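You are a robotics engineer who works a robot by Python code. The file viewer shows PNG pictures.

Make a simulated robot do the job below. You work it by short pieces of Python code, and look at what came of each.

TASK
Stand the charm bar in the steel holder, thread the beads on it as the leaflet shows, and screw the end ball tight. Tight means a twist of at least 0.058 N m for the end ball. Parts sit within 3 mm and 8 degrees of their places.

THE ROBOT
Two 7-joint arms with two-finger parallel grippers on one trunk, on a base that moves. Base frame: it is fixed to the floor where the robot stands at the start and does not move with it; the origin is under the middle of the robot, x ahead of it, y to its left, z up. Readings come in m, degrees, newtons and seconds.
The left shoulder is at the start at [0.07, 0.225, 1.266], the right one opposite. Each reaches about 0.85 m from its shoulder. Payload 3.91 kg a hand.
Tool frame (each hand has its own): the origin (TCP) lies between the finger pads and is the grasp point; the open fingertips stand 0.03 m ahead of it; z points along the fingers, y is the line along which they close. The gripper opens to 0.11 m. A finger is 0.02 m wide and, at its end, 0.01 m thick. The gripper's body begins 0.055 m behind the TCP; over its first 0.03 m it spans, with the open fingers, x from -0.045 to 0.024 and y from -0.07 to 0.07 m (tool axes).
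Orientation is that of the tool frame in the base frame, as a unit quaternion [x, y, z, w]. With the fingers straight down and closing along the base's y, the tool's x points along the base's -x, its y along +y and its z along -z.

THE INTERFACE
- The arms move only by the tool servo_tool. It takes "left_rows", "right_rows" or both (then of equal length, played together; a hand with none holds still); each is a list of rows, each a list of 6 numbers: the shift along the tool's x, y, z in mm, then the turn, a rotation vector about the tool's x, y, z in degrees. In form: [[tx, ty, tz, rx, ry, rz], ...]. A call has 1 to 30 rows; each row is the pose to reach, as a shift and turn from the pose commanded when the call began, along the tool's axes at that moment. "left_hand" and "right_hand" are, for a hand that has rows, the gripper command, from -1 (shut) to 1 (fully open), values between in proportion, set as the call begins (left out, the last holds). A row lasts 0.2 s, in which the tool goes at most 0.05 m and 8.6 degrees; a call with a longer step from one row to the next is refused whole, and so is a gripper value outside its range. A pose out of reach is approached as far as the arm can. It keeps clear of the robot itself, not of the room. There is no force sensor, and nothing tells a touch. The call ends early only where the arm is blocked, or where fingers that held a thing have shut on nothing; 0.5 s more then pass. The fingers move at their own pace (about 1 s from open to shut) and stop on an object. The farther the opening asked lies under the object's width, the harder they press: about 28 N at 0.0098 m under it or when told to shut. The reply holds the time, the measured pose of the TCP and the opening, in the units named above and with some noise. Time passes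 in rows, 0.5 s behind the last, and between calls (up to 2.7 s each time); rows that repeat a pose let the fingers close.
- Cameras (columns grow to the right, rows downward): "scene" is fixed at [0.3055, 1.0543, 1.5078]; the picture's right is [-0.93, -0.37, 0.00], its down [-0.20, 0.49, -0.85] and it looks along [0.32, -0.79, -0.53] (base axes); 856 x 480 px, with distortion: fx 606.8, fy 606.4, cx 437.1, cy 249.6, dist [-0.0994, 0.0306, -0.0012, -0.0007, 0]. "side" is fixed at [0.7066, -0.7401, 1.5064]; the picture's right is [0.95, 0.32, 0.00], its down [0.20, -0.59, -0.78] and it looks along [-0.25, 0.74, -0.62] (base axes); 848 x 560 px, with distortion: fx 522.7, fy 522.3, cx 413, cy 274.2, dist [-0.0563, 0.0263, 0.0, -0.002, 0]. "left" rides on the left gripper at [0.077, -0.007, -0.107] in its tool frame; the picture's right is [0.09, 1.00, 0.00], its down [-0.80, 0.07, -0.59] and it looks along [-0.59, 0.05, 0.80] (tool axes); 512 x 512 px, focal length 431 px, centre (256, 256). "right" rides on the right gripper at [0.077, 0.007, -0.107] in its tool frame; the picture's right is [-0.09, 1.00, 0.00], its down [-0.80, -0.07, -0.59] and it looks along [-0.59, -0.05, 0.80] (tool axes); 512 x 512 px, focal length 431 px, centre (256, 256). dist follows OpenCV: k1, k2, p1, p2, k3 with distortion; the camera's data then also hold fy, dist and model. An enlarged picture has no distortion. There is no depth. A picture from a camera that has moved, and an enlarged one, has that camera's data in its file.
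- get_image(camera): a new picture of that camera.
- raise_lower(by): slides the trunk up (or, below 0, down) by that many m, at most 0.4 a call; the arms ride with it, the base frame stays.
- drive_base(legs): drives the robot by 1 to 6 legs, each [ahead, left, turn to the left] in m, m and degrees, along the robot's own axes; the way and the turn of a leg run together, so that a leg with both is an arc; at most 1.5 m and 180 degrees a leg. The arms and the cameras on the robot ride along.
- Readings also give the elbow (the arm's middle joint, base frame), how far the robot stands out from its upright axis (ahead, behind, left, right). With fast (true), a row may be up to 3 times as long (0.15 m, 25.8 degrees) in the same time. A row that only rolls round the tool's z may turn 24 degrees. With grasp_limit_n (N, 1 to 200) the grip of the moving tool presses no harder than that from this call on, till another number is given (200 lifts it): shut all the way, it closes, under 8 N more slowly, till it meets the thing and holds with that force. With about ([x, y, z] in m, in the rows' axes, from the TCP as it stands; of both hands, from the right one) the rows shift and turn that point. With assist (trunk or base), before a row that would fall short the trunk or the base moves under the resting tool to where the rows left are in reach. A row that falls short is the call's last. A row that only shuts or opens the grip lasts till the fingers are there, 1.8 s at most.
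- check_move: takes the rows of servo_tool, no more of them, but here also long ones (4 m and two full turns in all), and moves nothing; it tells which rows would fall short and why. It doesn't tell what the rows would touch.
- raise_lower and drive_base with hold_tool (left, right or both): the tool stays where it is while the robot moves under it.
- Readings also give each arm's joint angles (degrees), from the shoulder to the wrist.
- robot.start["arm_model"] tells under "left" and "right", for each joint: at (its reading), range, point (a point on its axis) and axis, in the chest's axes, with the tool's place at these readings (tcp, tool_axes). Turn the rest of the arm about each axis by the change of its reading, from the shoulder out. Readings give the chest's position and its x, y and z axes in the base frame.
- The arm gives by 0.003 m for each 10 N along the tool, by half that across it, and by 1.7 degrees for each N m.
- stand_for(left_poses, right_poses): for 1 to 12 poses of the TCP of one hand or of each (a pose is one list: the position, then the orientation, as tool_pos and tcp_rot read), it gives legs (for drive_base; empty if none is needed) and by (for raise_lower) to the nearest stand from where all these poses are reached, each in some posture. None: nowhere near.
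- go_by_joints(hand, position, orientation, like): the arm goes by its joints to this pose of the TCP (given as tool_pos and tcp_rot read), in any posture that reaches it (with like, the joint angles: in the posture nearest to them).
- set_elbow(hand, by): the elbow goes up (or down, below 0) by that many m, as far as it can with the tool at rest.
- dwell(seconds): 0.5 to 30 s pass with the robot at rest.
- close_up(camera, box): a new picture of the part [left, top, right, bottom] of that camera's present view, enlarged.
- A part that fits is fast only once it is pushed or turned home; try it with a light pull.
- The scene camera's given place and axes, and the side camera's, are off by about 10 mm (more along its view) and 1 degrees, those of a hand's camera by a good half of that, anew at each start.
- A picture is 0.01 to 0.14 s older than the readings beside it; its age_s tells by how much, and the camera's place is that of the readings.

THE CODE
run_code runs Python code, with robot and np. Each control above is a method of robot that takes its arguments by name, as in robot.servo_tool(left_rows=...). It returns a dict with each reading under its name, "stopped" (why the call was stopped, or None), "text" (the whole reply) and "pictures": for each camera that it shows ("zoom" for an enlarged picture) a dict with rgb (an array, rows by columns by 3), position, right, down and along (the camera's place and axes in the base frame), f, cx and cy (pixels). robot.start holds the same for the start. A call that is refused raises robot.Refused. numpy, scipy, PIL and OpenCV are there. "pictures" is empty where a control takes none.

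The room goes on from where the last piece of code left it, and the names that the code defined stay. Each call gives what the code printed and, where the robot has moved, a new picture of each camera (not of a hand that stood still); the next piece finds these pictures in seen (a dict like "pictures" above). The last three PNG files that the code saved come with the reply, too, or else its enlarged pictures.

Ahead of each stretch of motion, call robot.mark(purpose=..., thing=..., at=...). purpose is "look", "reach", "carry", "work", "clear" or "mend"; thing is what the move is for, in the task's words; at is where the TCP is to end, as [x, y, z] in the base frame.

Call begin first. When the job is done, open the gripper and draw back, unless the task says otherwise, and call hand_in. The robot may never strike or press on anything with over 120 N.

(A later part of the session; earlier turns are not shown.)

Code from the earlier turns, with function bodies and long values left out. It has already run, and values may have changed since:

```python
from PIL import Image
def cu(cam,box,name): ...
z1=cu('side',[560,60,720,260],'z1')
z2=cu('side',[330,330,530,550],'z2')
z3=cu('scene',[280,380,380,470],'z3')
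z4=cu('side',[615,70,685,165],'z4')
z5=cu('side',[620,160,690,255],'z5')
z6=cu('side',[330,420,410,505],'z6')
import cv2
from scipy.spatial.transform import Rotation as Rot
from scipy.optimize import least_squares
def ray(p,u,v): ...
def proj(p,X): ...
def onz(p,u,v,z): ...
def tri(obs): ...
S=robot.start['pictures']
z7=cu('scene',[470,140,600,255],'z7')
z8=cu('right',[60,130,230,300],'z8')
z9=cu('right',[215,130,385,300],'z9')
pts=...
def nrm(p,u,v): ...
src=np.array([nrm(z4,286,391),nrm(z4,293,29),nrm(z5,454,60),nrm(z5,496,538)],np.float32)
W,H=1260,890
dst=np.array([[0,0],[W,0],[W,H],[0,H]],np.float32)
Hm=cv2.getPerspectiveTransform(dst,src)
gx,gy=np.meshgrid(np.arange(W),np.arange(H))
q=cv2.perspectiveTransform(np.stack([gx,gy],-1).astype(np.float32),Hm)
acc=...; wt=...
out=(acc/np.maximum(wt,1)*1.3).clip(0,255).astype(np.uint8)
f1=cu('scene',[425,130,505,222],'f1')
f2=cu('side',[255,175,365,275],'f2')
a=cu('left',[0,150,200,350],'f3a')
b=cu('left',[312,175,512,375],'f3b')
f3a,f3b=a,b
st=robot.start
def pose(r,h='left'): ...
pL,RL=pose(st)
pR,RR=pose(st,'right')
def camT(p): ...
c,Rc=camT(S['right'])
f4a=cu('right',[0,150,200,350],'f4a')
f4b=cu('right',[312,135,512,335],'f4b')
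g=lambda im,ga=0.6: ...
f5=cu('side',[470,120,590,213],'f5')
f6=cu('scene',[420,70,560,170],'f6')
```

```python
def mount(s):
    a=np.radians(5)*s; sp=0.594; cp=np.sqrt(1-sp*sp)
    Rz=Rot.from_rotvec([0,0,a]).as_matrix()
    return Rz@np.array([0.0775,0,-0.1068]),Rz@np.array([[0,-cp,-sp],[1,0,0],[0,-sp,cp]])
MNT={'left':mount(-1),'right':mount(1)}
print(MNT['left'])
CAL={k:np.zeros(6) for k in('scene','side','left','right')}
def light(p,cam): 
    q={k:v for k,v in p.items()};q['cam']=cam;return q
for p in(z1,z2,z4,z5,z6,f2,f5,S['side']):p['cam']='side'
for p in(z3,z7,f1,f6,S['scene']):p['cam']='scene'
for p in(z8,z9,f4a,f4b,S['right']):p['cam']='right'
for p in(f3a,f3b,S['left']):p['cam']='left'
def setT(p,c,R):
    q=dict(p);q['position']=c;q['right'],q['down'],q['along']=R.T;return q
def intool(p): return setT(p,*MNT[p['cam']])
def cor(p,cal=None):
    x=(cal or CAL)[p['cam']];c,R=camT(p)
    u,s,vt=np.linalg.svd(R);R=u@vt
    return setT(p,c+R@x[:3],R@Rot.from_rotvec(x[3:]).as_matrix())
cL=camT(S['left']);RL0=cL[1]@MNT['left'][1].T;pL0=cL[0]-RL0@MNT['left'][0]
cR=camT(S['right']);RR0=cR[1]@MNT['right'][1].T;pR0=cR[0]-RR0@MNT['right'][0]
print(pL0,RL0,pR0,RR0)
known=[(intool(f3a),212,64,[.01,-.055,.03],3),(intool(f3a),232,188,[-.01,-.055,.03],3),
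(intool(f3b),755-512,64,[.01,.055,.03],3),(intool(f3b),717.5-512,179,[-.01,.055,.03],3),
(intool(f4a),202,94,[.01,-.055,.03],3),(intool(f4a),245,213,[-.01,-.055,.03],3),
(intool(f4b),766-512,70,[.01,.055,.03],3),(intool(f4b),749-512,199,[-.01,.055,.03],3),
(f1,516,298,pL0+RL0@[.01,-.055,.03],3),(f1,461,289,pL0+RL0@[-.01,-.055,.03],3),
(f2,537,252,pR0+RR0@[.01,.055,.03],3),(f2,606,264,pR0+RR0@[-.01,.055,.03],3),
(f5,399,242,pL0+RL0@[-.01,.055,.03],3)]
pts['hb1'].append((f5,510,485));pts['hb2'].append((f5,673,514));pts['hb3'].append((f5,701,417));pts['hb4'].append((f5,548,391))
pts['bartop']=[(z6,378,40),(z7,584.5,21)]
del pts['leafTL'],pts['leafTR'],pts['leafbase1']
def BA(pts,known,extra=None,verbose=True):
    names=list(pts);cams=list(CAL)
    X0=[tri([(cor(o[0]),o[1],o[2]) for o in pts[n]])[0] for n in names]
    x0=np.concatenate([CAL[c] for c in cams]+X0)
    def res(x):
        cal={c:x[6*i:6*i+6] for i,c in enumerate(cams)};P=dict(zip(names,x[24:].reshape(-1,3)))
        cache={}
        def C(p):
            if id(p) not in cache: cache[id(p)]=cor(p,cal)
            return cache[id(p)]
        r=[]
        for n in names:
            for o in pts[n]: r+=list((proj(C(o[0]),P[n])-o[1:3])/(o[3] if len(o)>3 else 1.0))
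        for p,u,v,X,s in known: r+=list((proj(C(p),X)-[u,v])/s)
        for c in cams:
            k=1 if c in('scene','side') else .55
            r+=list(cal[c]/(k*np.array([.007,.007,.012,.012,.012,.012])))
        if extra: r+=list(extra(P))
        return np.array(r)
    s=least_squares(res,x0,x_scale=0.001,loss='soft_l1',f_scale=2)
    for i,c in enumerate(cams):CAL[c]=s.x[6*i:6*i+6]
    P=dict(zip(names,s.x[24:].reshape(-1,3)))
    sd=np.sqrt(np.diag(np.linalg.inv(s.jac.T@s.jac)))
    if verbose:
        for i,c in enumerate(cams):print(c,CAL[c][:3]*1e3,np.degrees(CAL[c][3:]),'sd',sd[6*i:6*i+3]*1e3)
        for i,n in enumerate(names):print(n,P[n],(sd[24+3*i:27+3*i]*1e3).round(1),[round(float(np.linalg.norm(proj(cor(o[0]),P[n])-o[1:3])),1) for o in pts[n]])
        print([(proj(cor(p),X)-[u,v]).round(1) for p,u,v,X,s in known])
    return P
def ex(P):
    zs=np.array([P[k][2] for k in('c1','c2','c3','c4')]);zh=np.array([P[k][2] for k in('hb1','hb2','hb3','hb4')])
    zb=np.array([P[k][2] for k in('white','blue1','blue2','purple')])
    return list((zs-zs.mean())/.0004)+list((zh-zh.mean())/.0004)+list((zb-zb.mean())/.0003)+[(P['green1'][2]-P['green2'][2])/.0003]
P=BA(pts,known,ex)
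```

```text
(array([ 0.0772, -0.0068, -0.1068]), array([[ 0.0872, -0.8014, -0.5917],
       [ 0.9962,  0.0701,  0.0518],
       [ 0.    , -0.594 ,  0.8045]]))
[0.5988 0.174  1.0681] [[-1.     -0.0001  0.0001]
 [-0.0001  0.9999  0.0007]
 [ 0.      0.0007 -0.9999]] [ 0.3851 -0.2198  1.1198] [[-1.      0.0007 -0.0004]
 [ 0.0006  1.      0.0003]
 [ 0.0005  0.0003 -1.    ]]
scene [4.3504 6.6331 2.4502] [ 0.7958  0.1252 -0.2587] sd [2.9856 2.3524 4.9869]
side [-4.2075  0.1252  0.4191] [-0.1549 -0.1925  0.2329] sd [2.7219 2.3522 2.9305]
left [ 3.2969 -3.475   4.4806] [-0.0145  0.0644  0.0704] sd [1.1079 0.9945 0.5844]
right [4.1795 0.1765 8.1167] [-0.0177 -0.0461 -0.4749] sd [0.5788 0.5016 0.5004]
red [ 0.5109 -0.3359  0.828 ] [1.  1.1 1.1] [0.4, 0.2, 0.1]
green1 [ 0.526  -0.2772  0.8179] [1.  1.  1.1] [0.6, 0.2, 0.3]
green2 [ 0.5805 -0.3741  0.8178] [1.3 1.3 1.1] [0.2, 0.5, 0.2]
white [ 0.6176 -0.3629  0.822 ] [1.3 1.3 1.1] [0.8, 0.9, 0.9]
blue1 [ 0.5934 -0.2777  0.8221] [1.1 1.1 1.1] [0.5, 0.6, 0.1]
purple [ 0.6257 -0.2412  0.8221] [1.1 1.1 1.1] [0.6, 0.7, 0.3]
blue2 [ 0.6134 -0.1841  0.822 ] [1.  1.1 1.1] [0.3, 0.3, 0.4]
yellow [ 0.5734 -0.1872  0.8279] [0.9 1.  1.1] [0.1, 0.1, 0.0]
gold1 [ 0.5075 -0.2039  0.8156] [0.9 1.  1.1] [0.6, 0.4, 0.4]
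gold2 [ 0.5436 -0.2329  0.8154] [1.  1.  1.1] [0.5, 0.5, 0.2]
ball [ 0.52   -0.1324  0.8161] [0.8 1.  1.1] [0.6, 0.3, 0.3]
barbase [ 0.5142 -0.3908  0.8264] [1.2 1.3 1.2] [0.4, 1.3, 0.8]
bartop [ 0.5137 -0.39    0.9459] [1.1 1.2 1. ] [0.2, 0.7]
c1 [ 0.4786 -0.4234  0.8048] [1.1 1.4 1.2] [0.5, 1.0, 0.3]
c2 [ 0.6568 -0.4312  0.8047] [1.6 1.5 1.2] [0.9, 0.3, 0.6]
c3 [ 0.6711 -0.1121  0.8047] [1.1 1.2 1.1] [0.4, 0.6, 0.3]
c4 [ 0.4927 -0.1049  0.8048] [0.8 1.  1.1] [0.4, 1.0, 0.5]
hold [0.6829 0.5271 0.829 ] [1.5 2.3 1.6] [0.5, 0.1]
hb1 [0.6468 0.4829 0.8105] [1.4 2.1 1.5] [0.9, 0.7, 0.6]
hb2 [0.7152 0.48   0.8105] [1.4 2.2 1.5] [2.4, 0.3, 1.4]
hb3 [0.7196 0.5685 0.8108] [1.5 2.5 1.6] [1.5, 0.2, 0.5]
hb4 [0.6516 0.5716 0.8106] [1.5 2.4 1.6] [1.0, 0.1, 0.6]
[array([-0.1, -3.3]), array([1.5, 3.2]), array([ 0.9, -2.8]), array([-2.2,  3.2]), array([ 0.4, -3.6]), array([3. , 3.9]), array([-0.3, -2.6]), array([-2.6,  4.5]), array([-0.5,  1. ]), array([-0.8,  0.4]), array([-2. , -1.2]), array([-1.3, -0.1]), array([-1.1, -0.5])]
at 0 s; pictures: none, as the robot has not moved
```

```python
def fixw(k):
    p,u,v,X,s=k
    if p['cam'] in('left','right'): X=[np.sign(X[0])*.0105,X[1],X[2]]
    return (p,u,v,X,s)
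known=[fixw(k) for k in known]
P=BA(pts,known,ex,False)
def ori(psi,th):
    p,t=np.radians([psi,th])
    z=np.array([np.sin(t)*np.cos(p),np.sin(t)*np.sin(p),-np.cos(t)]);x=np.array([np.cos(t)*np.cos(p),np.cos(t)*np.sin(p),np.sin(t)])
    return np.array([x,np.cross(z,x),z]).T
AM=st['arm_model']
def fk(q,h='left'):
    m=AM[h];R=np.eye(3);t=np.zeros(3);J=[]
    for i in range(7):
        a=np.array(m['axis'][i]);a=a/np.linalg.norm(a);p=np.array(m['point'][i])
        J.append(R@p+t)
        Ri=Rot.from_rotvec(a*np.radians(q[i]-m['at'][i])).as_matrix()
        t=t+R@(p-Ri@p);R=R@Ri
    return R@np.array(m['tcp'])+t,R@np.array(m['tool_axes']).T,J
def ik(p,R,chest,h='left',q0=None,n=6):
    rg=np.array(AM[h]['range']);mid=rg.mean(1);hw=(rg[:,1]-rg[:,0])/2;best=None
    rs=np.random.RandomState(0)
    for k in range(n if q0 is None else 1):
        q=np.clip(q0,rg[:,0]+.1,rg[:,1]-.1) if q0 is not None else mid+hw*rs.uniform(-.8,.8,7)
        def f(q):
            a,b,_=fk(q,h);return np.r_[(a+chest-p)*1000,Rot.from_matrix(b@R.T).as_rotvec()*200,.5*((q-mid)/hw)**3]
        s=least_squares(f,q,bounds=(rg[:,0],rg[:,1]),max_nfev=60)
        if best is None or s.cost<best.cost:best=s
    return best.x.round(0),round(float(np.linalg.norm(best.fun[:6])),1)
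G=np.array([-.005,0,.025])
def tcp_for(X,R,g=G): return np.array(X)-R@g
def pq(p,R): return [float(v) for v in np.r_[p,Rot.from_matrix(R).as_quat()]]
T={'barpick':([.514,-.39,.865],ori(-3,33)),'barlift':([.514,-.39,.92],ori(-3,33)),'barplace':([.683,.527,.868],ori(-3,33)),
'white':([.618,-.363,.812],ori(-35,33)),'gold1':([.5075,-.204,.81],ori(-35,33)),
'top':([.683,.527,.98],ori(45,33)),'bot':([.683,.527,.835],ori(45,33)),
'ballpick':([.52,-.132,.816],ori(-90,0)),'ball1':([.683,.527,.975],ori(-90,0)),'ball2':([.683,.527,.955],ori(180,0)),'ball3':([.683,.527,.955],ori(90,0))}
print(robot.stand_for(left_poses=[pq(tcp_for(X,R),R) for X,R in T.values()])['text'])
for ch in([.15,-.03,1.266],[.15,0,1.22]):
    print(ch)
    for k,(X,R) in T.items(): print(k,*ik(tcp_for(X,R),R,np.array(ch),n=4))
sd=cor(S['side'])
print('table edge',onz(sd,306,527,.799),onz(sd,500,155,.799),onz(cor(S['right']),10,133,.799),onz(cor(S['right']),510,104,.799))
for z in(.2,.25,.3):print('base',onz(sd,357,405,z),onz(sd,350,378,z),onz(sd,354,440,z),onz(sd,178,445,z),onz(sd,290,348,z),onz(sd,250,501,z))
```

```text
legs: [[0.15, 0.075, 0.0], [0.0, 0.0, -60.0]]
by: -0.1
[0.15, -0.03, 1.266]
barpick [  2. -23. -74.  78.  58. -52. 172.] 121.5
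barlift [ 10. -23. -79.  82.  65. -61. 172.] 120.7
barplace [ 41.  80. -62.  76. -36.   3. -99.] 0.0
white [  42.  -23.  -77.   48.  -18.  -49. -114.] 24.3
gold1 [ 39.   7. -87.  94. -30. -66. -92.] 0.0
top [ 55.  77. -54.  88. -69. -33. -45.] 0.0
bot [ 25.  65. -37.  78. -45. -39. -62.] 0.0
ballpick [  14.   -9.  -56.   84.   34. -102.  113.] 0.0
ball1 [  40.   25.   22.   66.    9. -112.   49.] 0.0
ball2 [116.  25. 147.  63.  30.  48. 167.] 0.0
ball3 [  99.   50. -124.   39.  -77.   24.   -9.] 0.0
[0.15, 0, 1.22]
barpick [  6. -23. -77.  81.  58. -55. 172.] 142.9
barlift [ 13. -23. -81.  85.  64. -63. 172.] 145.7
barplace [ 42.  84. -58.  86. -41.  -1. -94.] 0.0
white [  45.  -23.  -77.   53.  -21.  -51. -110.] 40.7
gold1 [ 35.   0. -78.  93. -39. -73. -92.] 0.0
top [ 79.  77. -75.  92. -77. -31. -35.] 0.0
bot [ 36.  70. -47.  86. -55. -40. -49.] 0.0
ballpick [  93.  -17. -116.   78.  -64.    8.  -84.] 0.0
ball1 [ -49.  143.    2.   69.  -40.   50. -151.] 0.0
ball2 [125.  20. 147.  71.  26.  50. 165.] 0.0
ball3 [-54. 138.  11.  64. -50.  45.  20.] 0.0
table edge [ 0.4545 -0.4735  0.799 ] [0.4805 0.7288 0.799 ] [ 0.4502 -0.4713  0.799 ] [0.4608 0.0214 0.799 ]
base [0.2153 0.1422 0.2   ] [0.1515 0.233  0.2   ] [0.2565 0.0256 0.2   ] [-0.2159 -0.1545  0.2   ] [-0.0969  0.2883  0.2   ] [ 0.0729 -0.2327  0.2   ]
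base [0.234  0.1084 0.25  ] [0.1726 0.1957 0.25  ] [ 0.2736 -0.0038  0.25  ] [-0.1807 -0.1769  0.25  ] [-0.0662  0.2489  0.25  ] [ 0.097  -0.2522  0.25  ]
base [0.2526 0.0746 0.3   ] [0.1937 0.1584 0.3   ] [ 0.2906 -0.0332  0.3   ] [-0.1456 -0.1994  0.3   ] [-0.0356  0.2095  0.3   ] [ 0.1211 -0.2717  0.3   ]
at 0 s; pictures: scene, side
```

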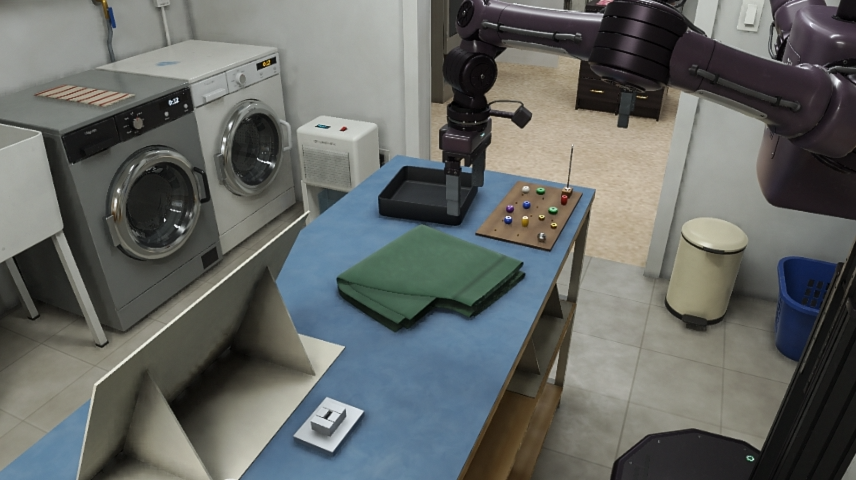

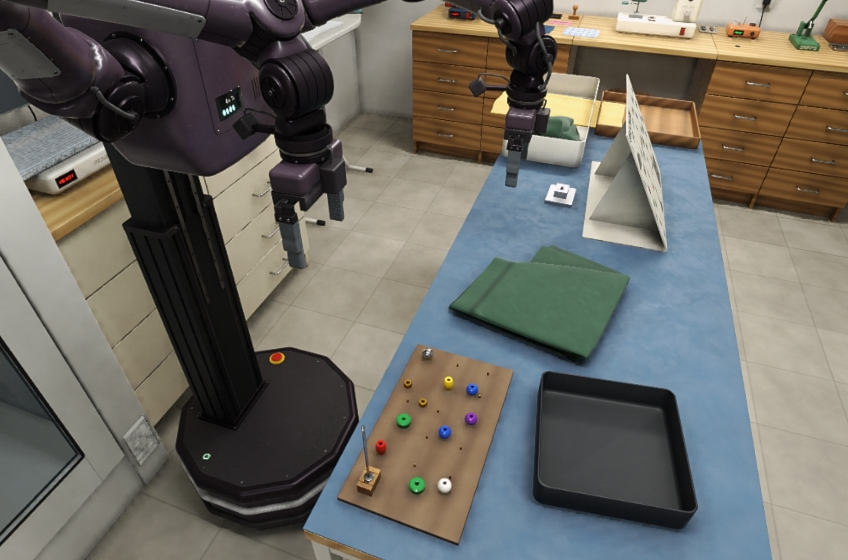

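```python
def ikb(p,R,b,q0=None,n=3):
    Rz=Rot.from_rotvec([0,0,np.radians(b[2])]).as_matrix()
    return ik(Rz.T@(p-[b[0],b[1],0]),Rz.T@R,np.array([.006,0,b[3]]),q0=q0,n=n)
T={'barpick':([.514,-.39,.90],ori(-48,0)),'barlift':([.514,-.39,.96],ori(-48,0)),'barplace':([.683,.527,.95],ori(-48,0)),
'white':([.618,-.363,.812],ori(-50,33)),'whiteup':([.618,-.363,.90],ori(-50,33)),'red':([.511,-.336,.81],ori(-50,33)),'gold1':([.5075,-.204,.81],ori(-50,33)),'mid':([.68,.12,.97],ori(0,33)),
'top':([.683,.527,.98],ori(55,33)),'bot':([.683,.527,.835],ori(55,33)),
'ballpick':([.52,-.132,.816],ori(60,0)),'ball1':([.683,.527,.975],ori(180,0)),'ball2':([.683,.527,.955],ori(90,0)),'ball3':([.683,.527,.955],ori(0,0))}
q0=np.array([70,30,-80,75,-60,-10,-50.])
for b in([.10,0,-45,1.266],[.12,0,-40,1.266],[.09,0.02,-55,1.266]):
    Rz=Rot.from_rotvec([0,0,np.radians(b[2])]).as_matrix()
    print(b,'shoulder',Rz@[.07,.225,0]+[b[0],b[1],b[3]],'rhand',Rz@pR0+[b[0],b[1],0])
    for k,(X,R) in T.items(): print(k,*ikb(tcp_for(X,R),R,b,q0))
l1=cu('scene',[240,190,380,370],'l1');l1['cam']='scene'
l2=cu('scene',[60,350,240,478],'l2');l2['cam']='scene'
```

```text
[0.1, 0, -45, 1.266] shoulder [0.3086 0.1096 1.266 ] rhand [ 0.2169 -0.4277  1.1198]
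barpick [  92.   -0. -115.   54.  -71.   16.  -36.] 0.0
barlift [ 103.   -0. -120.   61.  -70.   26.  -31.] 0.0
barplace [  38.  116.  -95.   62.  -47.   41. -131.] 0.0
white [ 54.  30. -76.  78. -40. -43. -77.] 0.0
whiteup [ 71.  33. -85.  87. -56. -37. -56.] 0.0
red [ 48.  31. -77.  94. -42. -57. -68.] 0.0
gold1 [ 29.  54. -70. 118. -25. -59. -83.] 0.0
mid [ 69. 116. -86. 136. -57. -33. -31.] 0.0
top [ 42. 134. -96.  97. -34.  -6. -16.] 0.0
bot [  1. 108. -92.  86.  -5. -10.   9.] 0.0
ballpick [  80.   50. -110.  109.  -65.  -15.   72.] 0.0
ball1 [ -56.  110.  -96.   53.   76.   24. -172.] 0.0
ball2 [ 44. 115. -96.  59. -54.  40.   1.] 0.0
ball3 [ 42. 115. -95.  59. -53.  40. -88.] 0.0
[0.12, 0, -40, 1.266] shoulder [0.3183 0.1274 1.266 ] rhand [ 0.2737 -0.4159  1.1198]
barpick [  92.  -11. -117.   48.  -70.   20.  -36.] 0.0
barlift [ 100.   -9. -117.   53.  -73.   25.  -34.] 0.0
barplace [  35.  116.  -86.   68.  -51.   36. -132.] 0.0
white [ 52.  22. -74.  75. -40. -46. -81.] 0.0
whiteup [ 71.  25. -85.  84. -56. -38. -56.] 0.0
red [ 42.  23. -73.  92. -38. -61. -78.] 0.0
gold1 [ 34.  47. -76. 116. -27. -62. -83.] 0.0
mid [ 64. 108. -80. 137. -62. -35. -25.] 0.0
top [ 47. 133. -91. 102. -41. -11. -18.] 0.0
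bot [  9. 110. -89.  90. -12. -14.   2.] 0.0
ballpick [  80.   41. -110.  107.  -66.  -15.   74.] 0.0
ball1 [ -66.  118.  -89.   59.   78.   22. -172.] 5.8
ball2 [ 40. 116. -87.  65. -56.  35.   1.] 0.0
ball3 [ 41. 115. -86.  65. -57.  34. -89.] 0.0
[0.09, 0.02, -55, 1.266] shoulder [0.3145 0.0917 1.266 ] rhand [ 0.1308 -0.4215  1.1198]
barpick [  96.   13. -120.   64.  -67.   17.  -30.] 0.0
barlift [ 104.   14. -121.   68.  -70.   23.  -28.] 0.0
barplace [  43.  122. -115.   62.  -31.   48. -121.] 0.0
white [ 52.  42. -74.  83. -40. -42. -72.] 0.0
whiteup [ 68.  46. -82.  91. -56. -38. -54.] 0.0
red [ 51.  41. -81.  98. -44. -54. -56.] 0.0
gold1 [ 26.  63. -69. 120. -23. -58. -76.] 0.0
mid [ 59. 130. -86. 137. -45. -30. -32.] 0.0
top [   0.  130. -108.   97.    7.    1.   14.] 0.0
bot [-15. 105. -98.  83.  10.  -9.  25.] 0.0
ballpick [  74.   63. -104.  112.  -66.  -17.   71.] 0.0
ball1 [ -13.  101. -139.   49.   75.   27. -172.] 0.0
ball2 [  50.  122. -114.   58.  -44.   46.    6.] 0.0
ball3 [  50.  122. -113.   58.  -44.   46.  -84.] 0.0
l1 (479, 856, 3) {'position': array([0.3055, 1.0543, 1.5078]), 'right': array([-0.9279, -0.3729,  0.    ]), 'down': array([-0.1981,  0.4929, -0.8473]), 'along': array([ 0.3159, -0.7862, -0.5312]), 'f': 1592.9, 'cx': 765.3, 'cy': 157.8, 'age_s': 0.096}
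l2 (479, 856, 3) {'position': array([0.3055, 1.0543, 1.5078]), 'right': array([-0.9279, -0.3729,  0.    ]), 'down': array([-0.1981,  0.4929, -0.8473]), 'along': array([ 0.3159, -0.7862, -0.5312]), 'f': 2098.7, 'cx': 1457.4, 'cy': -352.4, 'age_s': 0.096}
at 0 s; pictures: l1.png, l2.png
```

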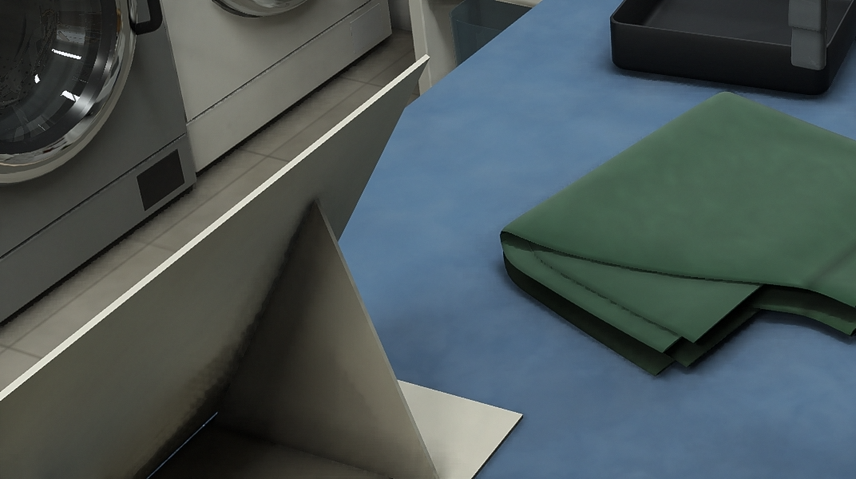

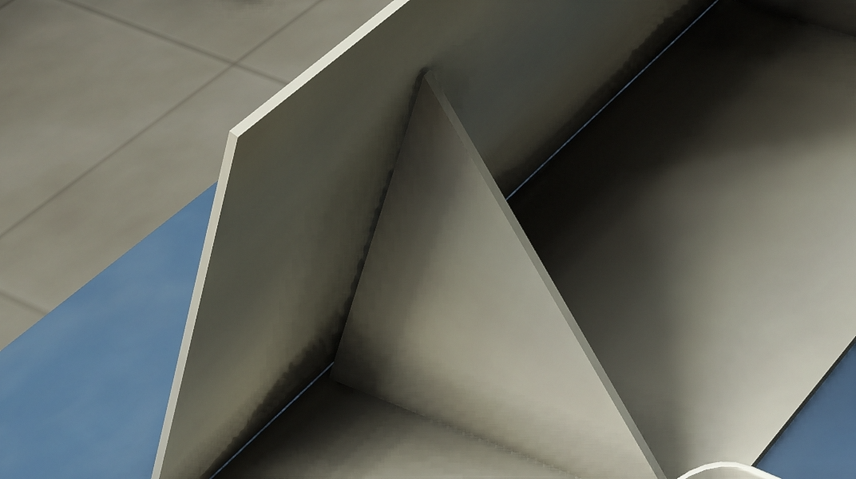

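```python
def T3(*obs): return tri([(cor(p),u,v) for p,u,v in obs])
print('leafTL',T3((z4,279,391),(l1,430,59)),'leafTR',T3((z4,286,30),(l2,239,136)))
print('gusset foot',onz(cor(z5),25,354,.803),onz(cor(z5),58,89,.803),'gusset top',T3((z1,396,262),(l1,316,202)))
def zoomat(cam,X,half,name=None,base=None):
    p=dict(base if base is not None else robot.get_image(camera=cam)['pictures'][cam]);p['cam']=cam
    u,v=proj(cor(p),X);h,w=p['rgb'].shape[:2];hx=half*w/h
    u=min(max(u,hx),w-hx);v=min(max(v,half),h-half)
    q=robot.close_up(camera=cam,box=[int(round(x)) for x in(u-hx,v-half,u+hx,v+half)])['pictures']['zoom'];q['cam']=cam
    if name:Image.fromarray(q['rgb']).save(name+'.png')
    return q
w1=zoomat('right',P['barbase'],40,'w1')
w2=zoomat('scene',P['hold'],30,'w2')
w3=zoomat('side',P['barbase'],25,'w3')
print(P['barbase'],P['bartop'],P['hold'])
for a,b in(('hb1','hb4'),('hb2','hb3'),('hb1','hb2'),('hb4','hb3'),('c1','c4'),('c2','c3')):
    d=P[b]-P[a];print(a,b,np.degrees(np.arctan2(d[1],d[0])),np.linalg.norm(d))
```

```text
leafTL (array([0.7931, 0.3555, 1.0628]), [0.0005, 0.0005]) leafTR (array([0.7907, 0.7725, 1.0637]), [0.0005, 0.0005])
gusset foot [0.7633 0.4369 0.803 ] [0.7619 0.6865 0.803 ] gusset top (array([0.8228, 0.4344, 0.9989]), [0.0045, 0.0045])
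[ 0.5142 -0.3909  0.8264] [ 0.5137 -0.3901  0.9459] [0.6828 0.5273 0.8289]
hb1 hb4 86.85594542430742 0.08880535215621714
hb2 hb3 87.20163975914681 0.088657862767852
hb1 hb2 -2.455010978623103 0.0685665315774804
hb4 hb3 -2.5753469172054992 0.06803023840541418
c1 c4 87.47062909966064 0.31891596163350516
c2 c3 87.4460785773237 0.3195062168059448
at 0 s; pictures: w1.png, w2.png, w3.png
```

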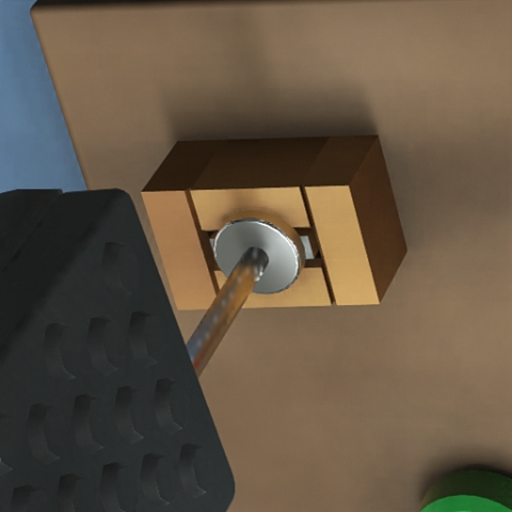

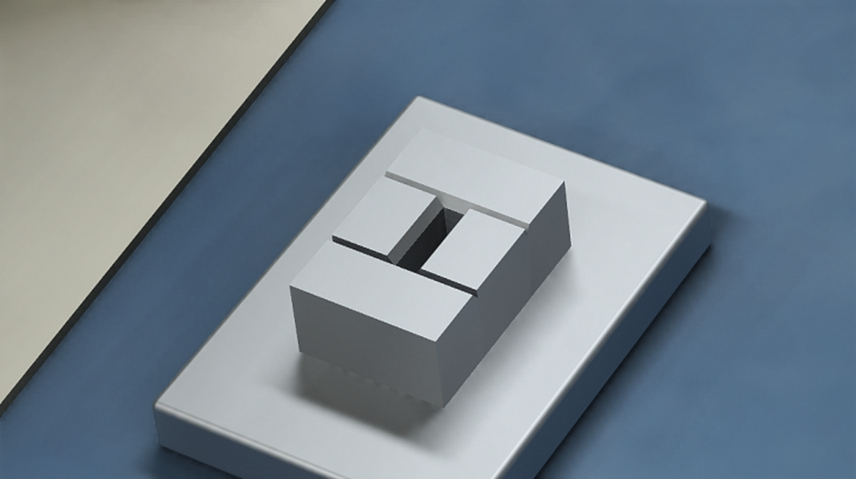

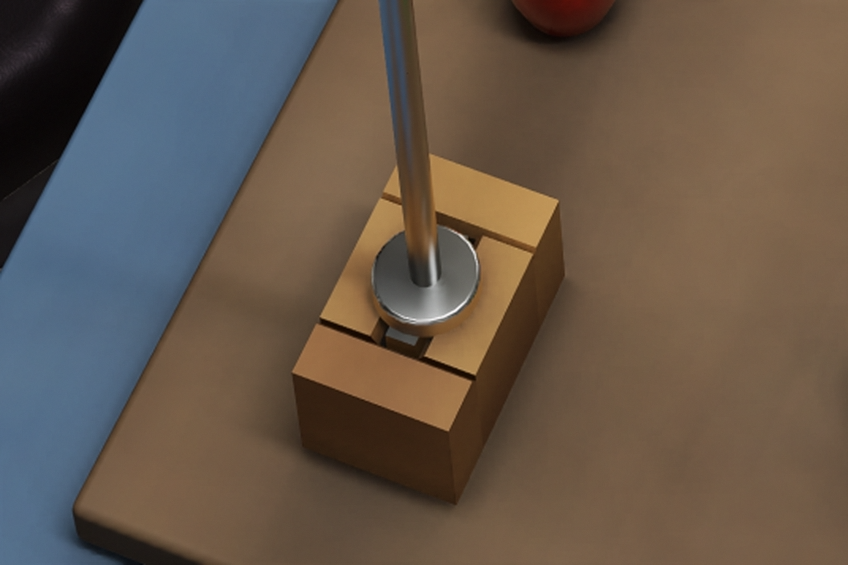

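```python
from scipy.spatial.transform import Slerp
robot.mark(purpose='reach',thing='charm bar',at=[0.514,-0.390,0.925])
r=robot.drive_base(legs=[[0.10,0.053,-50]])
print(r['text']);print(r['pictures'].keys())
```

```text
t: 3.2
left_tool_pos: [0.6283, -0.3413, 1.0685]
left_tcp_rot: [0.422, 0.907, 0.002, 0.0]
left_opening: 0.11
left_joint angles: [108.8, 21.2, -112.3, 64.8, -83.8, 22.1, 131.3]
left_elbow: [0.5714, -0.0554, 1.3532]
right_tool_pos: [0.1897, -0.4296, 1.1199]
right_tcp_rot: [0.422, 0.907, 0.0, 0.0]
right_opening: 0.11
right_joint angles: [-24.5, 136.5, 38.0, 128.2, -64.1, 33.6, 161.5]
right_elbow: [-0.0975, -0.4004, 1.4629]
trunk travel left (down, up): [-0.761, 0.179]
robot x, y, heading: [0.1083, 0.0064, -49.8]
stands out: [0.653, 0.265, 0.395, 0.501]
chest position: [0.1114, 0.0012, 1.2668]
chest axes: [[0.6444, -0.7647, -0.0043], [0.7647, 0.6444, 0.0005], [0.0024, -0.0037, 1.0]]
dict_keys([])
at 3 s; pictures: scene, right, left, side
```

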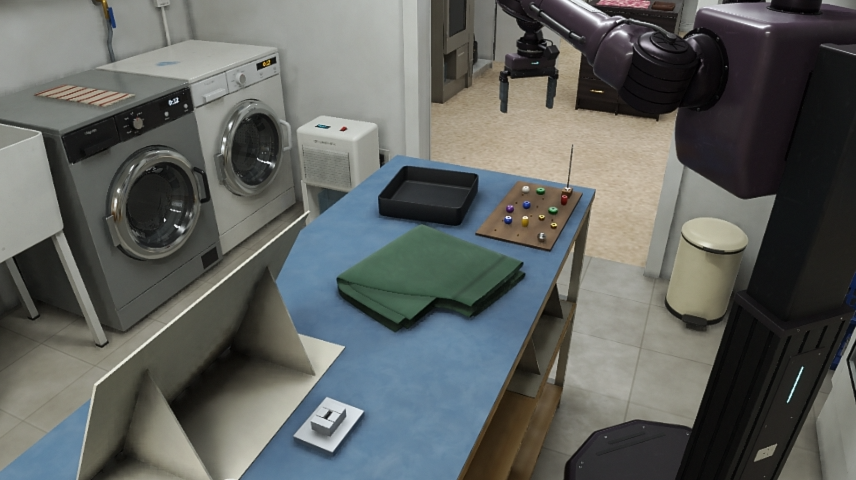

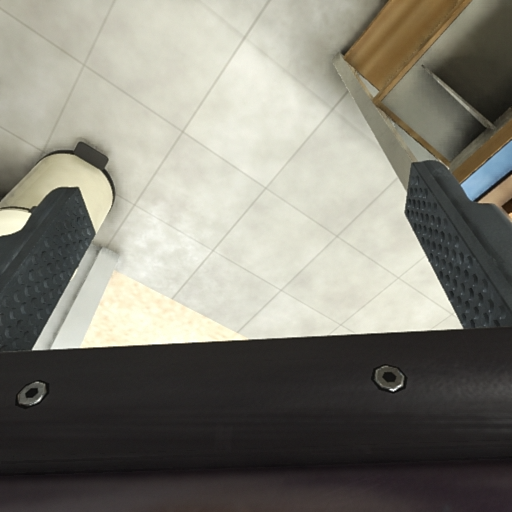

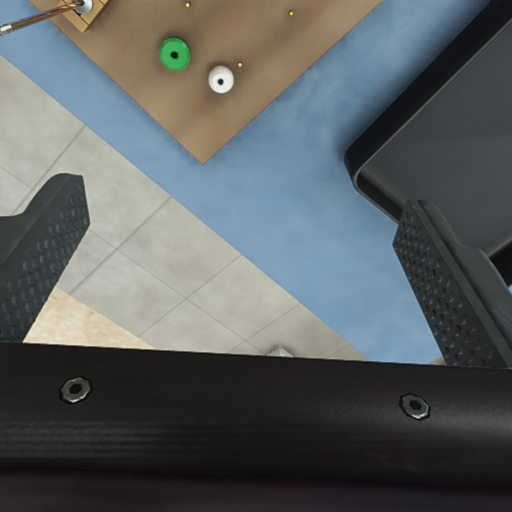

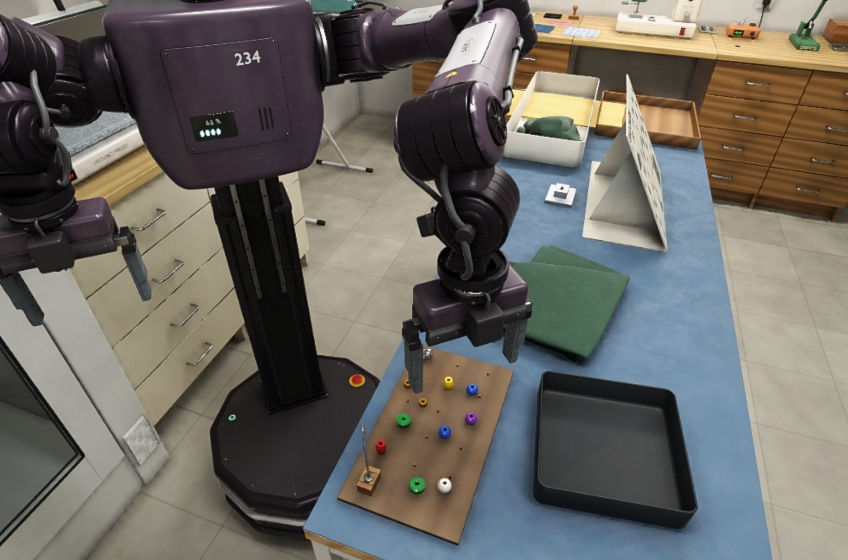

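```python
def cz(cam,box,name=None):
    q=robot.close_up(camera=cam,box=box)['pictures']['zoom'];q['cam']=cam
    if name:Image.fromarray(q['rgb']).save(name+'.png')
    return q
a1=cz('left',[0,0,128,128]);a2=cz('left',[140,0,310,170])
Image.fromarray(np.hstack([a1['rgb'],a2['rgb']])).save('a.png')
for k in('barbase','bartop'):print(k,proj(cor(a1),P[k]))
for k in('green2','white','c2'):print(k,proj(cor(a2),P[k])+[512,0])
def toolfromcam(p):
    c,R=camT(p);u,s,vt=np.linalg.svd(R);R=u@vt;Rt=R@MNT['left'][1].T;return c-Rt@MNT['left'][0],Rt
print(toolfromcam(a1))
pA,RA=toolfromcam(a1)
a3=zoomat('side',pA+RA@[0,0,.02],50,'a3');a4=zoomat('scene',pA+RA@[0,0,.02],40,'a4')
for sy in(1,-1):
  for sx in(1,-1): print(sx,sy,proj(cor(a3),pA+RA@[sx*.0105,sy*.055,.03]),proj(cor(a4),pA+RA@[sx*.0105,sy*.055,.03]))
CMD={'p':pA.copy(),'R':RA.copy()}
LOG=[]
def rows_for(poses):
    return [[float(v) for v in np.r_[CMD['R'].T@(p-CMD['p'])*1e3,np.degrees(Rot.from_matrix(CMD['R'].T@R).as_rotvec())]] for p,R in poses]
def plan(wps,vmax=.046,wmax=8.0,acc=.014,blend=.06,v0=None,v1=None):
    W=[(CMD['p'],CMD['R'])]+[(np.array(p,float),R) for p,R in wps];n=len(W)-1
    Pw=np.array([w[0] for w in W]);sl=Slerp(np.arange(n+1),Rot.from_matrix([w[1] for w in W]))
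    s=np.linspace(0,n,400*n+1);X=np.array([np.interp(s,np.arange(n+1),Pw[:,k]) for k in range(3)]).T
    L=np.maximum(np.linalg.norm(np.diff(Pw,axis=0),axis=1),1e-6)
    bl=blend if np.ndim(blend) else [blend]*(n-1)
    for i in range(1,n):
        a=min(bl[i-1]/L[i-1],.5);b=min(bl[i-1]/L[i],.5)
        if a<=0: continue
        m=(s>=i-a)&(s<=i+b);t=np.interp(s[m],[i-a,i,i+b],[0,.5,1])[:,None]
        A=Pw[i]+a*(Pw[i-1]-Pw[i]);B=Pw[i]+b*(Pw[i+1]-Pw[i]);X[m]=(1-t)**2*A+2*t*(1-t)*Pw[i]+t*t*B
    Rs=sl(s);da=np.degrees((Rs[:-1].inv()*Rs[1:]).magnitude())
    d=np.maximum(np.maximum(np.linalg.norm(np.diff(X,axis=0),axis=1),da/wmax*vmax),1e-9);c=np.r_[0,np.cumsum(d)];cm=(c[1:]+c[:-1])/2
    v=np.minimum(vmax,np.minimum(np.sqrt(2*(v0 or acc)*cm),np.sqrt(2*(v1 or acc)*(c[-1]-cm))))
    t=np.r_[0,np.cumsum(d/v)];N=max(1,int(np.ceil(t[-1])))
    si=np.interp(np.arange(1,N+1)*t[-1]/N,t,s);si[-1]=n
    return [(np.array([np.interp(u,s,X[:,k]) for k in range(3)]),sl(u).as_matrix()) for u in si]
def hand(o): return float(np.clip(o/.055-1,-1,1))
def run(poses,opening=None,quiet=False,**kw):
    global last
    assert len(poses)<=30,len(poses)
    if opening is not None:kw['left_hand']=hand(opening)
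    r=robot.servo_tool(left_rows=rows_for(poses),**kw);last=r
    CMD['p'],CMD['R']=np.array(poses[-1][0]),poses[-1][1]
    p,R=pose(r);pic=robot.get_image(camera='left')['pictures']['left'];pic['cam']='left';pc,Rc=toolfromcam(pic)
    LOG.append((CMD['p'].copy(),CMD['R'].copy(),p,R,pc,Rc))
    print('t',r['t'],'n',len(poses),'stop',r['stopped'],'cmd',CMD['p'],'err',((p-CMD['p'])*1e3).round(1),'camerr',((pc-CMD['p'])*1e3).round(1),'rot',np.degrees(Rot.from_matrix(Rc@CMD['R'].T).as_rotvec()).round(2),'open',r['left_opening'],'q',r['left_joint angles'],'chest z',r['chest position'][2])
    if r['stopped']:print(r['text'])
    return r
def chk(poses): print(len(poses),robot.check_move(left_rows=rows_for(poses))['text'])
RB=ori(87.3,0)
pl=plan([([.514,-.390,1.0],RB)]);chk(pl)
chk(pl+[(np.array(x),RB) for x in([.514,-.39,.925],[.514,-.39,.99],[.66,-.1,1.0],[.68,.2,1.0],[.683,.527,.98],[.683,.527,.93])])
```

```text
barbase [341.0721  -9.1757]
bartop [14.2531 96.6171]
green2 [626.2461 151.9942]
white [764.9582 233.2127]
c2 [711.3362 483.3507]
(array([ 0.6261, -0.3423,  1.0694]), array([[-0.6429,  0.766 , -0.0003],
       [ 0.766 ,  0.6429,  0.0013],
       [ 0.0012,  0.0006, -1.    ]]))
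1 1 [627.7849 207.7924] [310.5332 288.1086]
-1 1 [676.1511 276.5979] [289.7661 272.3462]
1 -1 [153.7682 354.0383] [554.6402 262.8159]
-1 -1 [192.2531 430.3168] [531.4649 247.6611]
9 every row is in reach
15 left hand would fall short: row 13, 14, 15 (row 13: joint 3, 5 at its end (1 is at the shoulder); short by 0.219 m and 0.0 degrees; another posture of the arm reaches the last pose; with assist the robot looks for a place from which the rows are in reach)
at 3 s; pictures: scene, side, a.png, a3.png, a4.png
```

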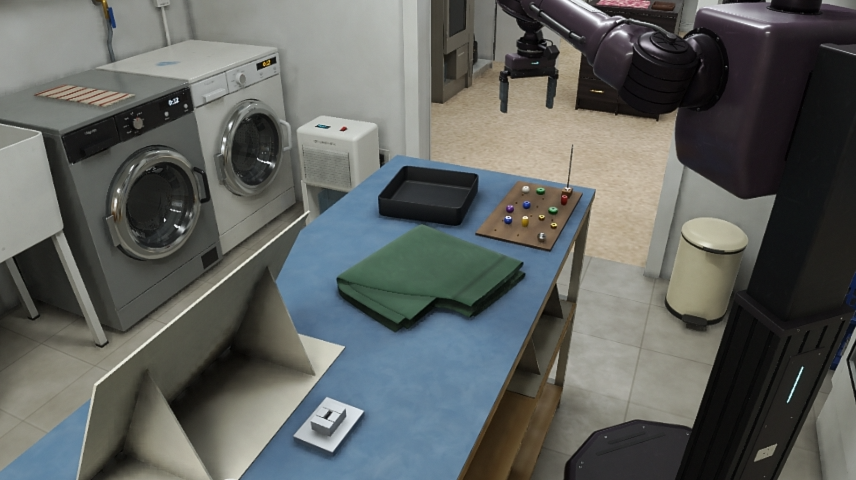

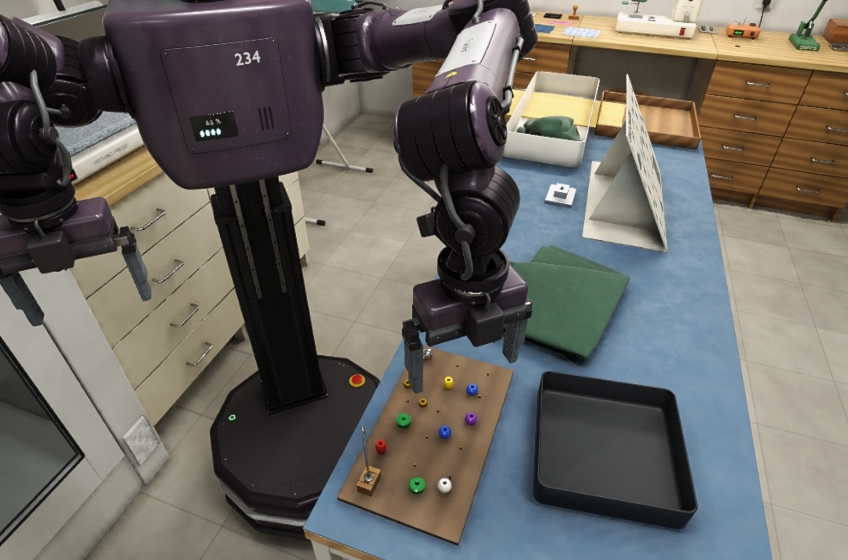

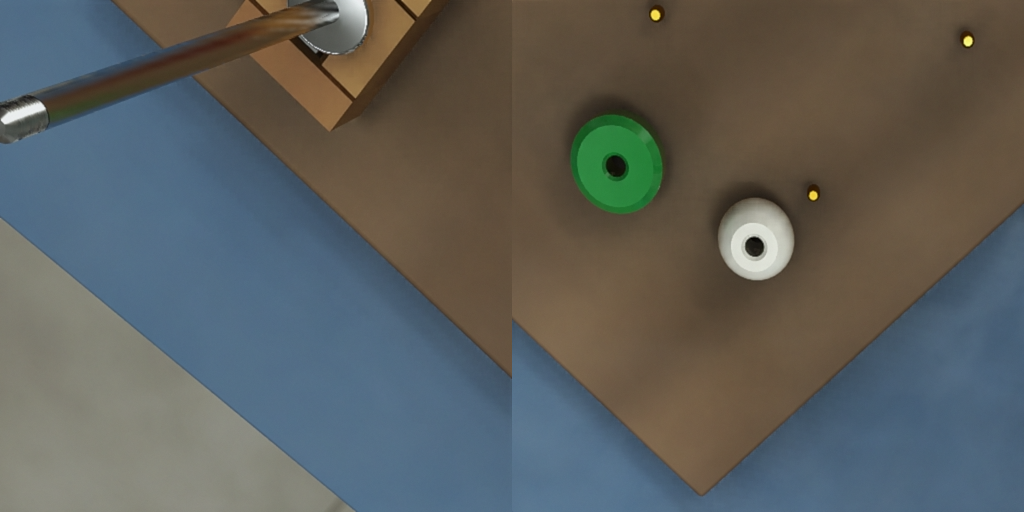

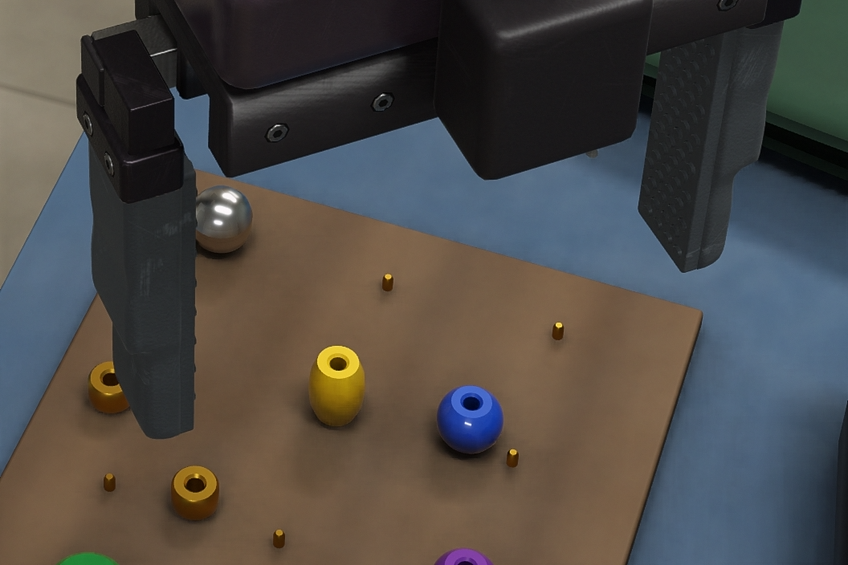

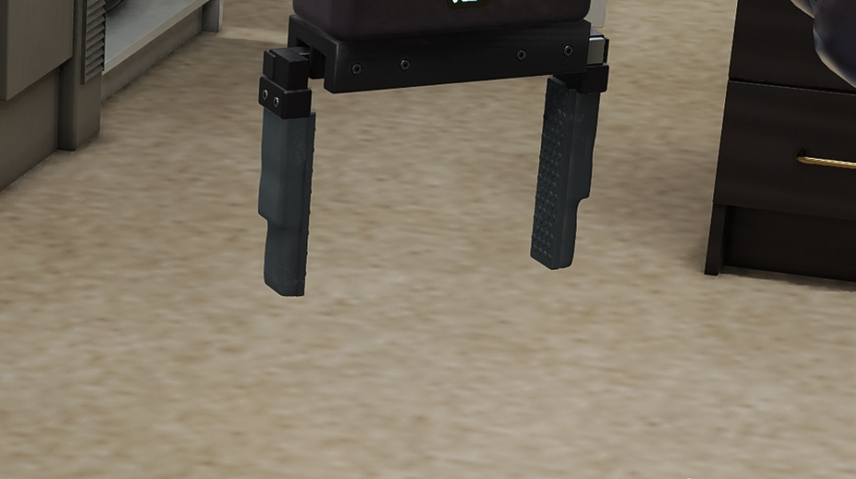

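```python
pts['barbase'].append((a1,331,12,1.5));pts['green2'].append((a2,615-512,166.5));pts['white'].append((a2,754.5-512,247.5));pts['c2'].append((a2,702-512,495))
known+=[(a3,638,208,pA+RA@[.0105,.055,.03],5),(a3,684,272,pA+RA@[-.0105,.055,.03],5),(a3,194,429,pA+RA@[-.0105,-.055,.03],5),(a4,304,295,pA+RA@[.0105,.055,.03],2.5),(a4,531,256,pA+RA@[-.0105,-.055,.03],2.5)]
P=BA(pts,known,ex)
c,R=camT(seen['right']);Rt=R@MNT['right'][1].T;print('right from cam',c-Rt@MNT['right'][0])
print(toolfromcam(seen['left'])[0])
pre=[(np.array(x),RB) for x in([.514,-.39,1.0],[.514,-.39,.925],[.514,-.39,.98])]
post=[(np.array(x),RB) for x in([.683,.527,.96],[.683,.527,.93])]
for mid in([[.70,-.2,.98],[.75,.1,.98],[.70,.33,.97]],[[.66,-.1,.98],[.68,.2,.97]],[[.72,-.2,.98],[.79,.1,.98],[.69,.33,.96]]):
    chk(pre+[(np.array(x),RB) for x in mid]+post)
```

```text
scene [2.4486 8.0858 5.0841] [ 0.9444  0.2391 -0.188 ] sd [2.2168 2.3384 4.2929]
side [-5.7376  0.4719  0.2169] [-0.1465 -0.1181  0.3285] sd [1.6129 1.741  1.6762]
left [ 2.823  -2.3211  4.0348] [0.4558 0.2352 0.2788] sd [0.6755 0.7168 0.5842]
right [ 4.942  -0.1611  7.788 ] [-0.1312 -0.3368 -0.4386] sd [0.4724 0.5505 0.5196]
red [ 0.5105 -0.3371  0.8295] [0.6 0.7 0.9] [0.5, 0.4, 0.3]
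green1 [ 0.5256 -0.2786  0.8195] [0.6 0.7 0.9] [0.2, 0.3, 0.2]
green2 [ 0.5798 -0.3758  0.8195] [0.7 0.8 0.9] [0.5, 0.4, 0.5, 0.7]
white [ 0.617  -0.3647  0.8235] [0.7 0.8 0.9] [0.5, 1.1, 1.2, 0.3]
blue1 [ 0.593  -0.2793  0.8236] [0.7 0.8 0.9] [0.6, 0.7, 0.2]
purple [ 0.6253 -0.243   0.8236] [0.7 0.8 0.9] [0.6, 0.8, 0.3]
blue2 [ 0.6131 -0.186   0.8235] [0.7 0.8 0.9] [0.3, 0.4, 0.5]
yellow [ 0.5732 -0.1889  0.8292] [0.7 0.7 0.9] [0.1, 0.1, 0.0]
gold1 [ 0.5073 -0.2054  0.8169] [0.6 0.7 0.9] [0.6, 0.4, 0.4]
gold2 [ 0.5433 -0.2345  0.8168] [0.7 0.7 0.9] [0.5, 0.4, 0.1]
ball [ 0.52   -0.1341  0.8172] [0.7 0.8 0.9] [0.5, 0.2, 0.2]
barbase [ 0.5139 -0.3921  0.8278] [0.7 0.8 0.9] [0.8, 1.4, 0.4, 0.8]
bartop [ 0.5133 -0.3914  0.9473] [0.6 0.7 0.8] [0.1, 0.3]
c1 [ 0.478  -0.4246  0.8063] [0.7 0.9 0.9] [0.6, 1.3, 0.3]
c2 [ 0.6559 -0.4328  0.8063] [0.8 0.9 1. ] [0.9, 0.3, 0.8, 0.5]
c3 [ 0.6708 -0.1143  0.8061] [0.8 0.9 0.9] [0.4, 0.8, 0.4]
c4 [ 0.4927 -0.1066  0.8062] [0.7 0.8 0.9] [0.4, 1.0, 0.5]
hold [0.6838 0.5251 0.8294] [1.4 2.  1.6] [0.5, 0.2]
hb1 [0.6477 0.481  0.811 ] [1.2 1.9 1.4] [1.0, 0.7, 0.7]
hb2 [0.7161 0.4779 0.811 ] [1.3 1.9 1.4] [2.4, 0.3, 1.3]
hb3 [0.7205 0.5663 0.8112] [1.4 2.1 1.5] [1.5, 0.1, 0.7]
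hb4 [0.6527 0.5696 0.8111] [1.3 2.1 1.5] [1.0, 0.1, 0.6]
[array([ 0.5, -4.3]), array([2.7, 8.7]), array([-0.4, -6.2]), array([-4.6,  5.9]), array([ 0.7, -5.6]), array([5.9, 7.4]), array([-0.4, -6.1]), array([-3.2,  7.7]), array([-1.1,  3.9]), array([-1.6,  3.3]), array([-0.4, -1.3]), array([ 0.3, -0.3]), array([-2. , -1.9]), array([-6.2, -2.3]), array([-3.6,  2.4]), array([ 3.3, -0. ]), array([ 3.6, -2.9]), array([-2.5, -4.4])]
right from cam [ 0.1885 -0.4301  1.1187]
[ 0.6261 -0.3423  1.0694]
8 left hand would fall short: row 5, 6, 7, 8 (row 5: joint 3, 5 at its end (1 is at the shoulder); short by 0.067 m and 0.0 degrees; another posture of the arm reaches the last pose; with assist the robot looks for a place from which the rows are in reach)
7 left hand would fall short: row 5, 6, 7 (row 5: joint 3, 5 at its end (1 is at the shoulder); short by 0.201 m and 0.0 degrees; another posture of the arm reaches the last pose; with assist the robot looks for a place from which the rows are in reach)
8 left hand would fall short: row 5, 6, 7, 8 (row 5: joint 3, 5 at its end (1 is at the shoulder); short by 0.026 m and 0.0 degrees; another posture of the arm reaches the last pose; with assist the robot looks for a place from which the rows are in reach)
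at 3 s; pictures: scene, side
```

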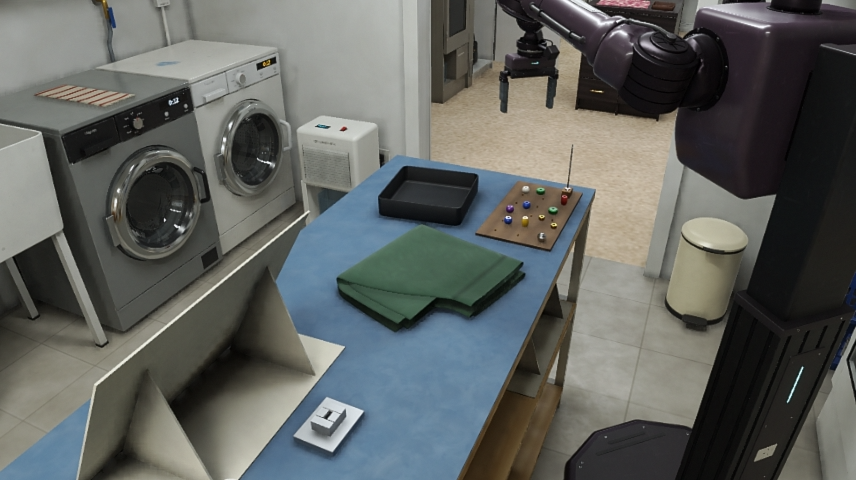

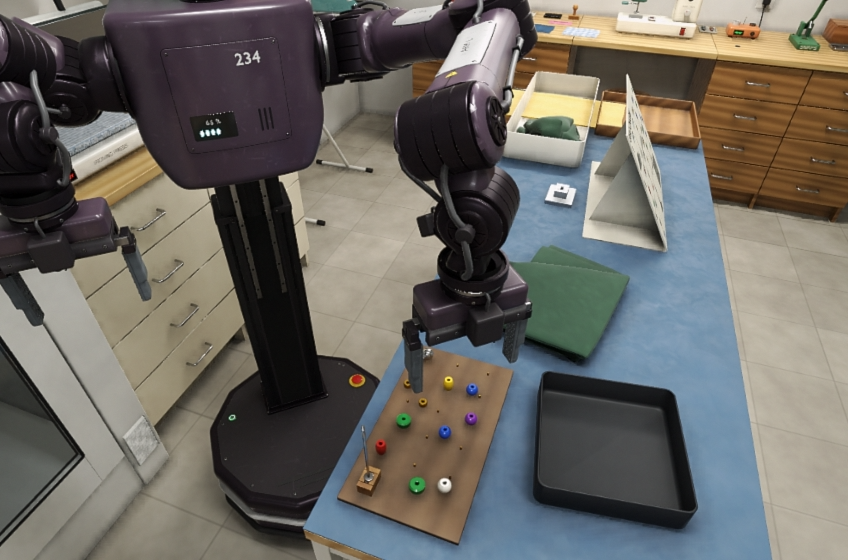

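```python
def fixw(k):
    p,u,v,X,s=k
    if p['cam'] in('left','right'): X=[np.sign(X[0])*.0095,X[1],.0297]
    return (p,u,v,X,s)
known=[fixw(k) for k in known]
P=BA(pts,known,ex,False);print(CAL['left'][:3]*1e3,np.degrees(CAL['left'][3:]),P['bartop'],P['barbase'])
def rotw(ax,deg): return Rot.from_rotvec(np.array(ax,float)*np.radians(deg)).as_matrix()
sv=dict(CMD)
def plan_from(p,R,wps,**k):
    sv=dict(CMD);CMD['p'],CMD['R']=np.array(p),R
    try: return plan(wps,**k)
    finally: CMD.update(sv)
for tl,xm in((0,.72),(20,.72),(30,.74)):
    c=plan_from([.514,-.39,.98],RB,[([xm,.05,.98],rotw([0,-1,0],tl)@RB),([.683,.527,.97],RB)],blend=.25)
    chk(pre[1:]+c[1:])
for psi in(87,0,-40):
    Rb=ori(psi,0)
    chk(pre[:1]+[(np.array(x),Rb) for x in([.514,-.39,.98],[.70,-.2,.96],[.75,.1,.96],[.70,.33,.96],[.683,.527,.96])])
chk(pre[:1]+[(np.array([.54,-.23,.83]),ori(-50,33)),(np.array([.56,-.23,.90]),ori(-50,33)),(np.array([.72,.12,.97]),ori(0,33)),(np.array([.68,.52,1.0]),ori(55,33)),(np.array([.68,.52,.86]),ori(55,33))])
```

```text
[ 2.7216 -1.7152  4.2995] [0.5694 0.2593 0.253 ] [ 0.5133 -0.3914  0.9474] [ 0.5139 -0.3921  0.8279]
25 left hand would fall short: row 12, 13, 14, 15, 16, 17, 18, 19, 20, 21, 22, 23, 24, 25 (row 12: joint 3, 5 at its end (1 is at the shoulder); short by 0.006 m and 0.0 degrees; another posture of the arm reaches the last pose; with assist the robot looks for a place from which the rows are in reach)
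25 every row is in reach
25 every row is in reach
6 every row is in reach
6 every row is in reach
6 every row is in reach
6 every row is in reach
at 3 s; pictures: scene, side
```

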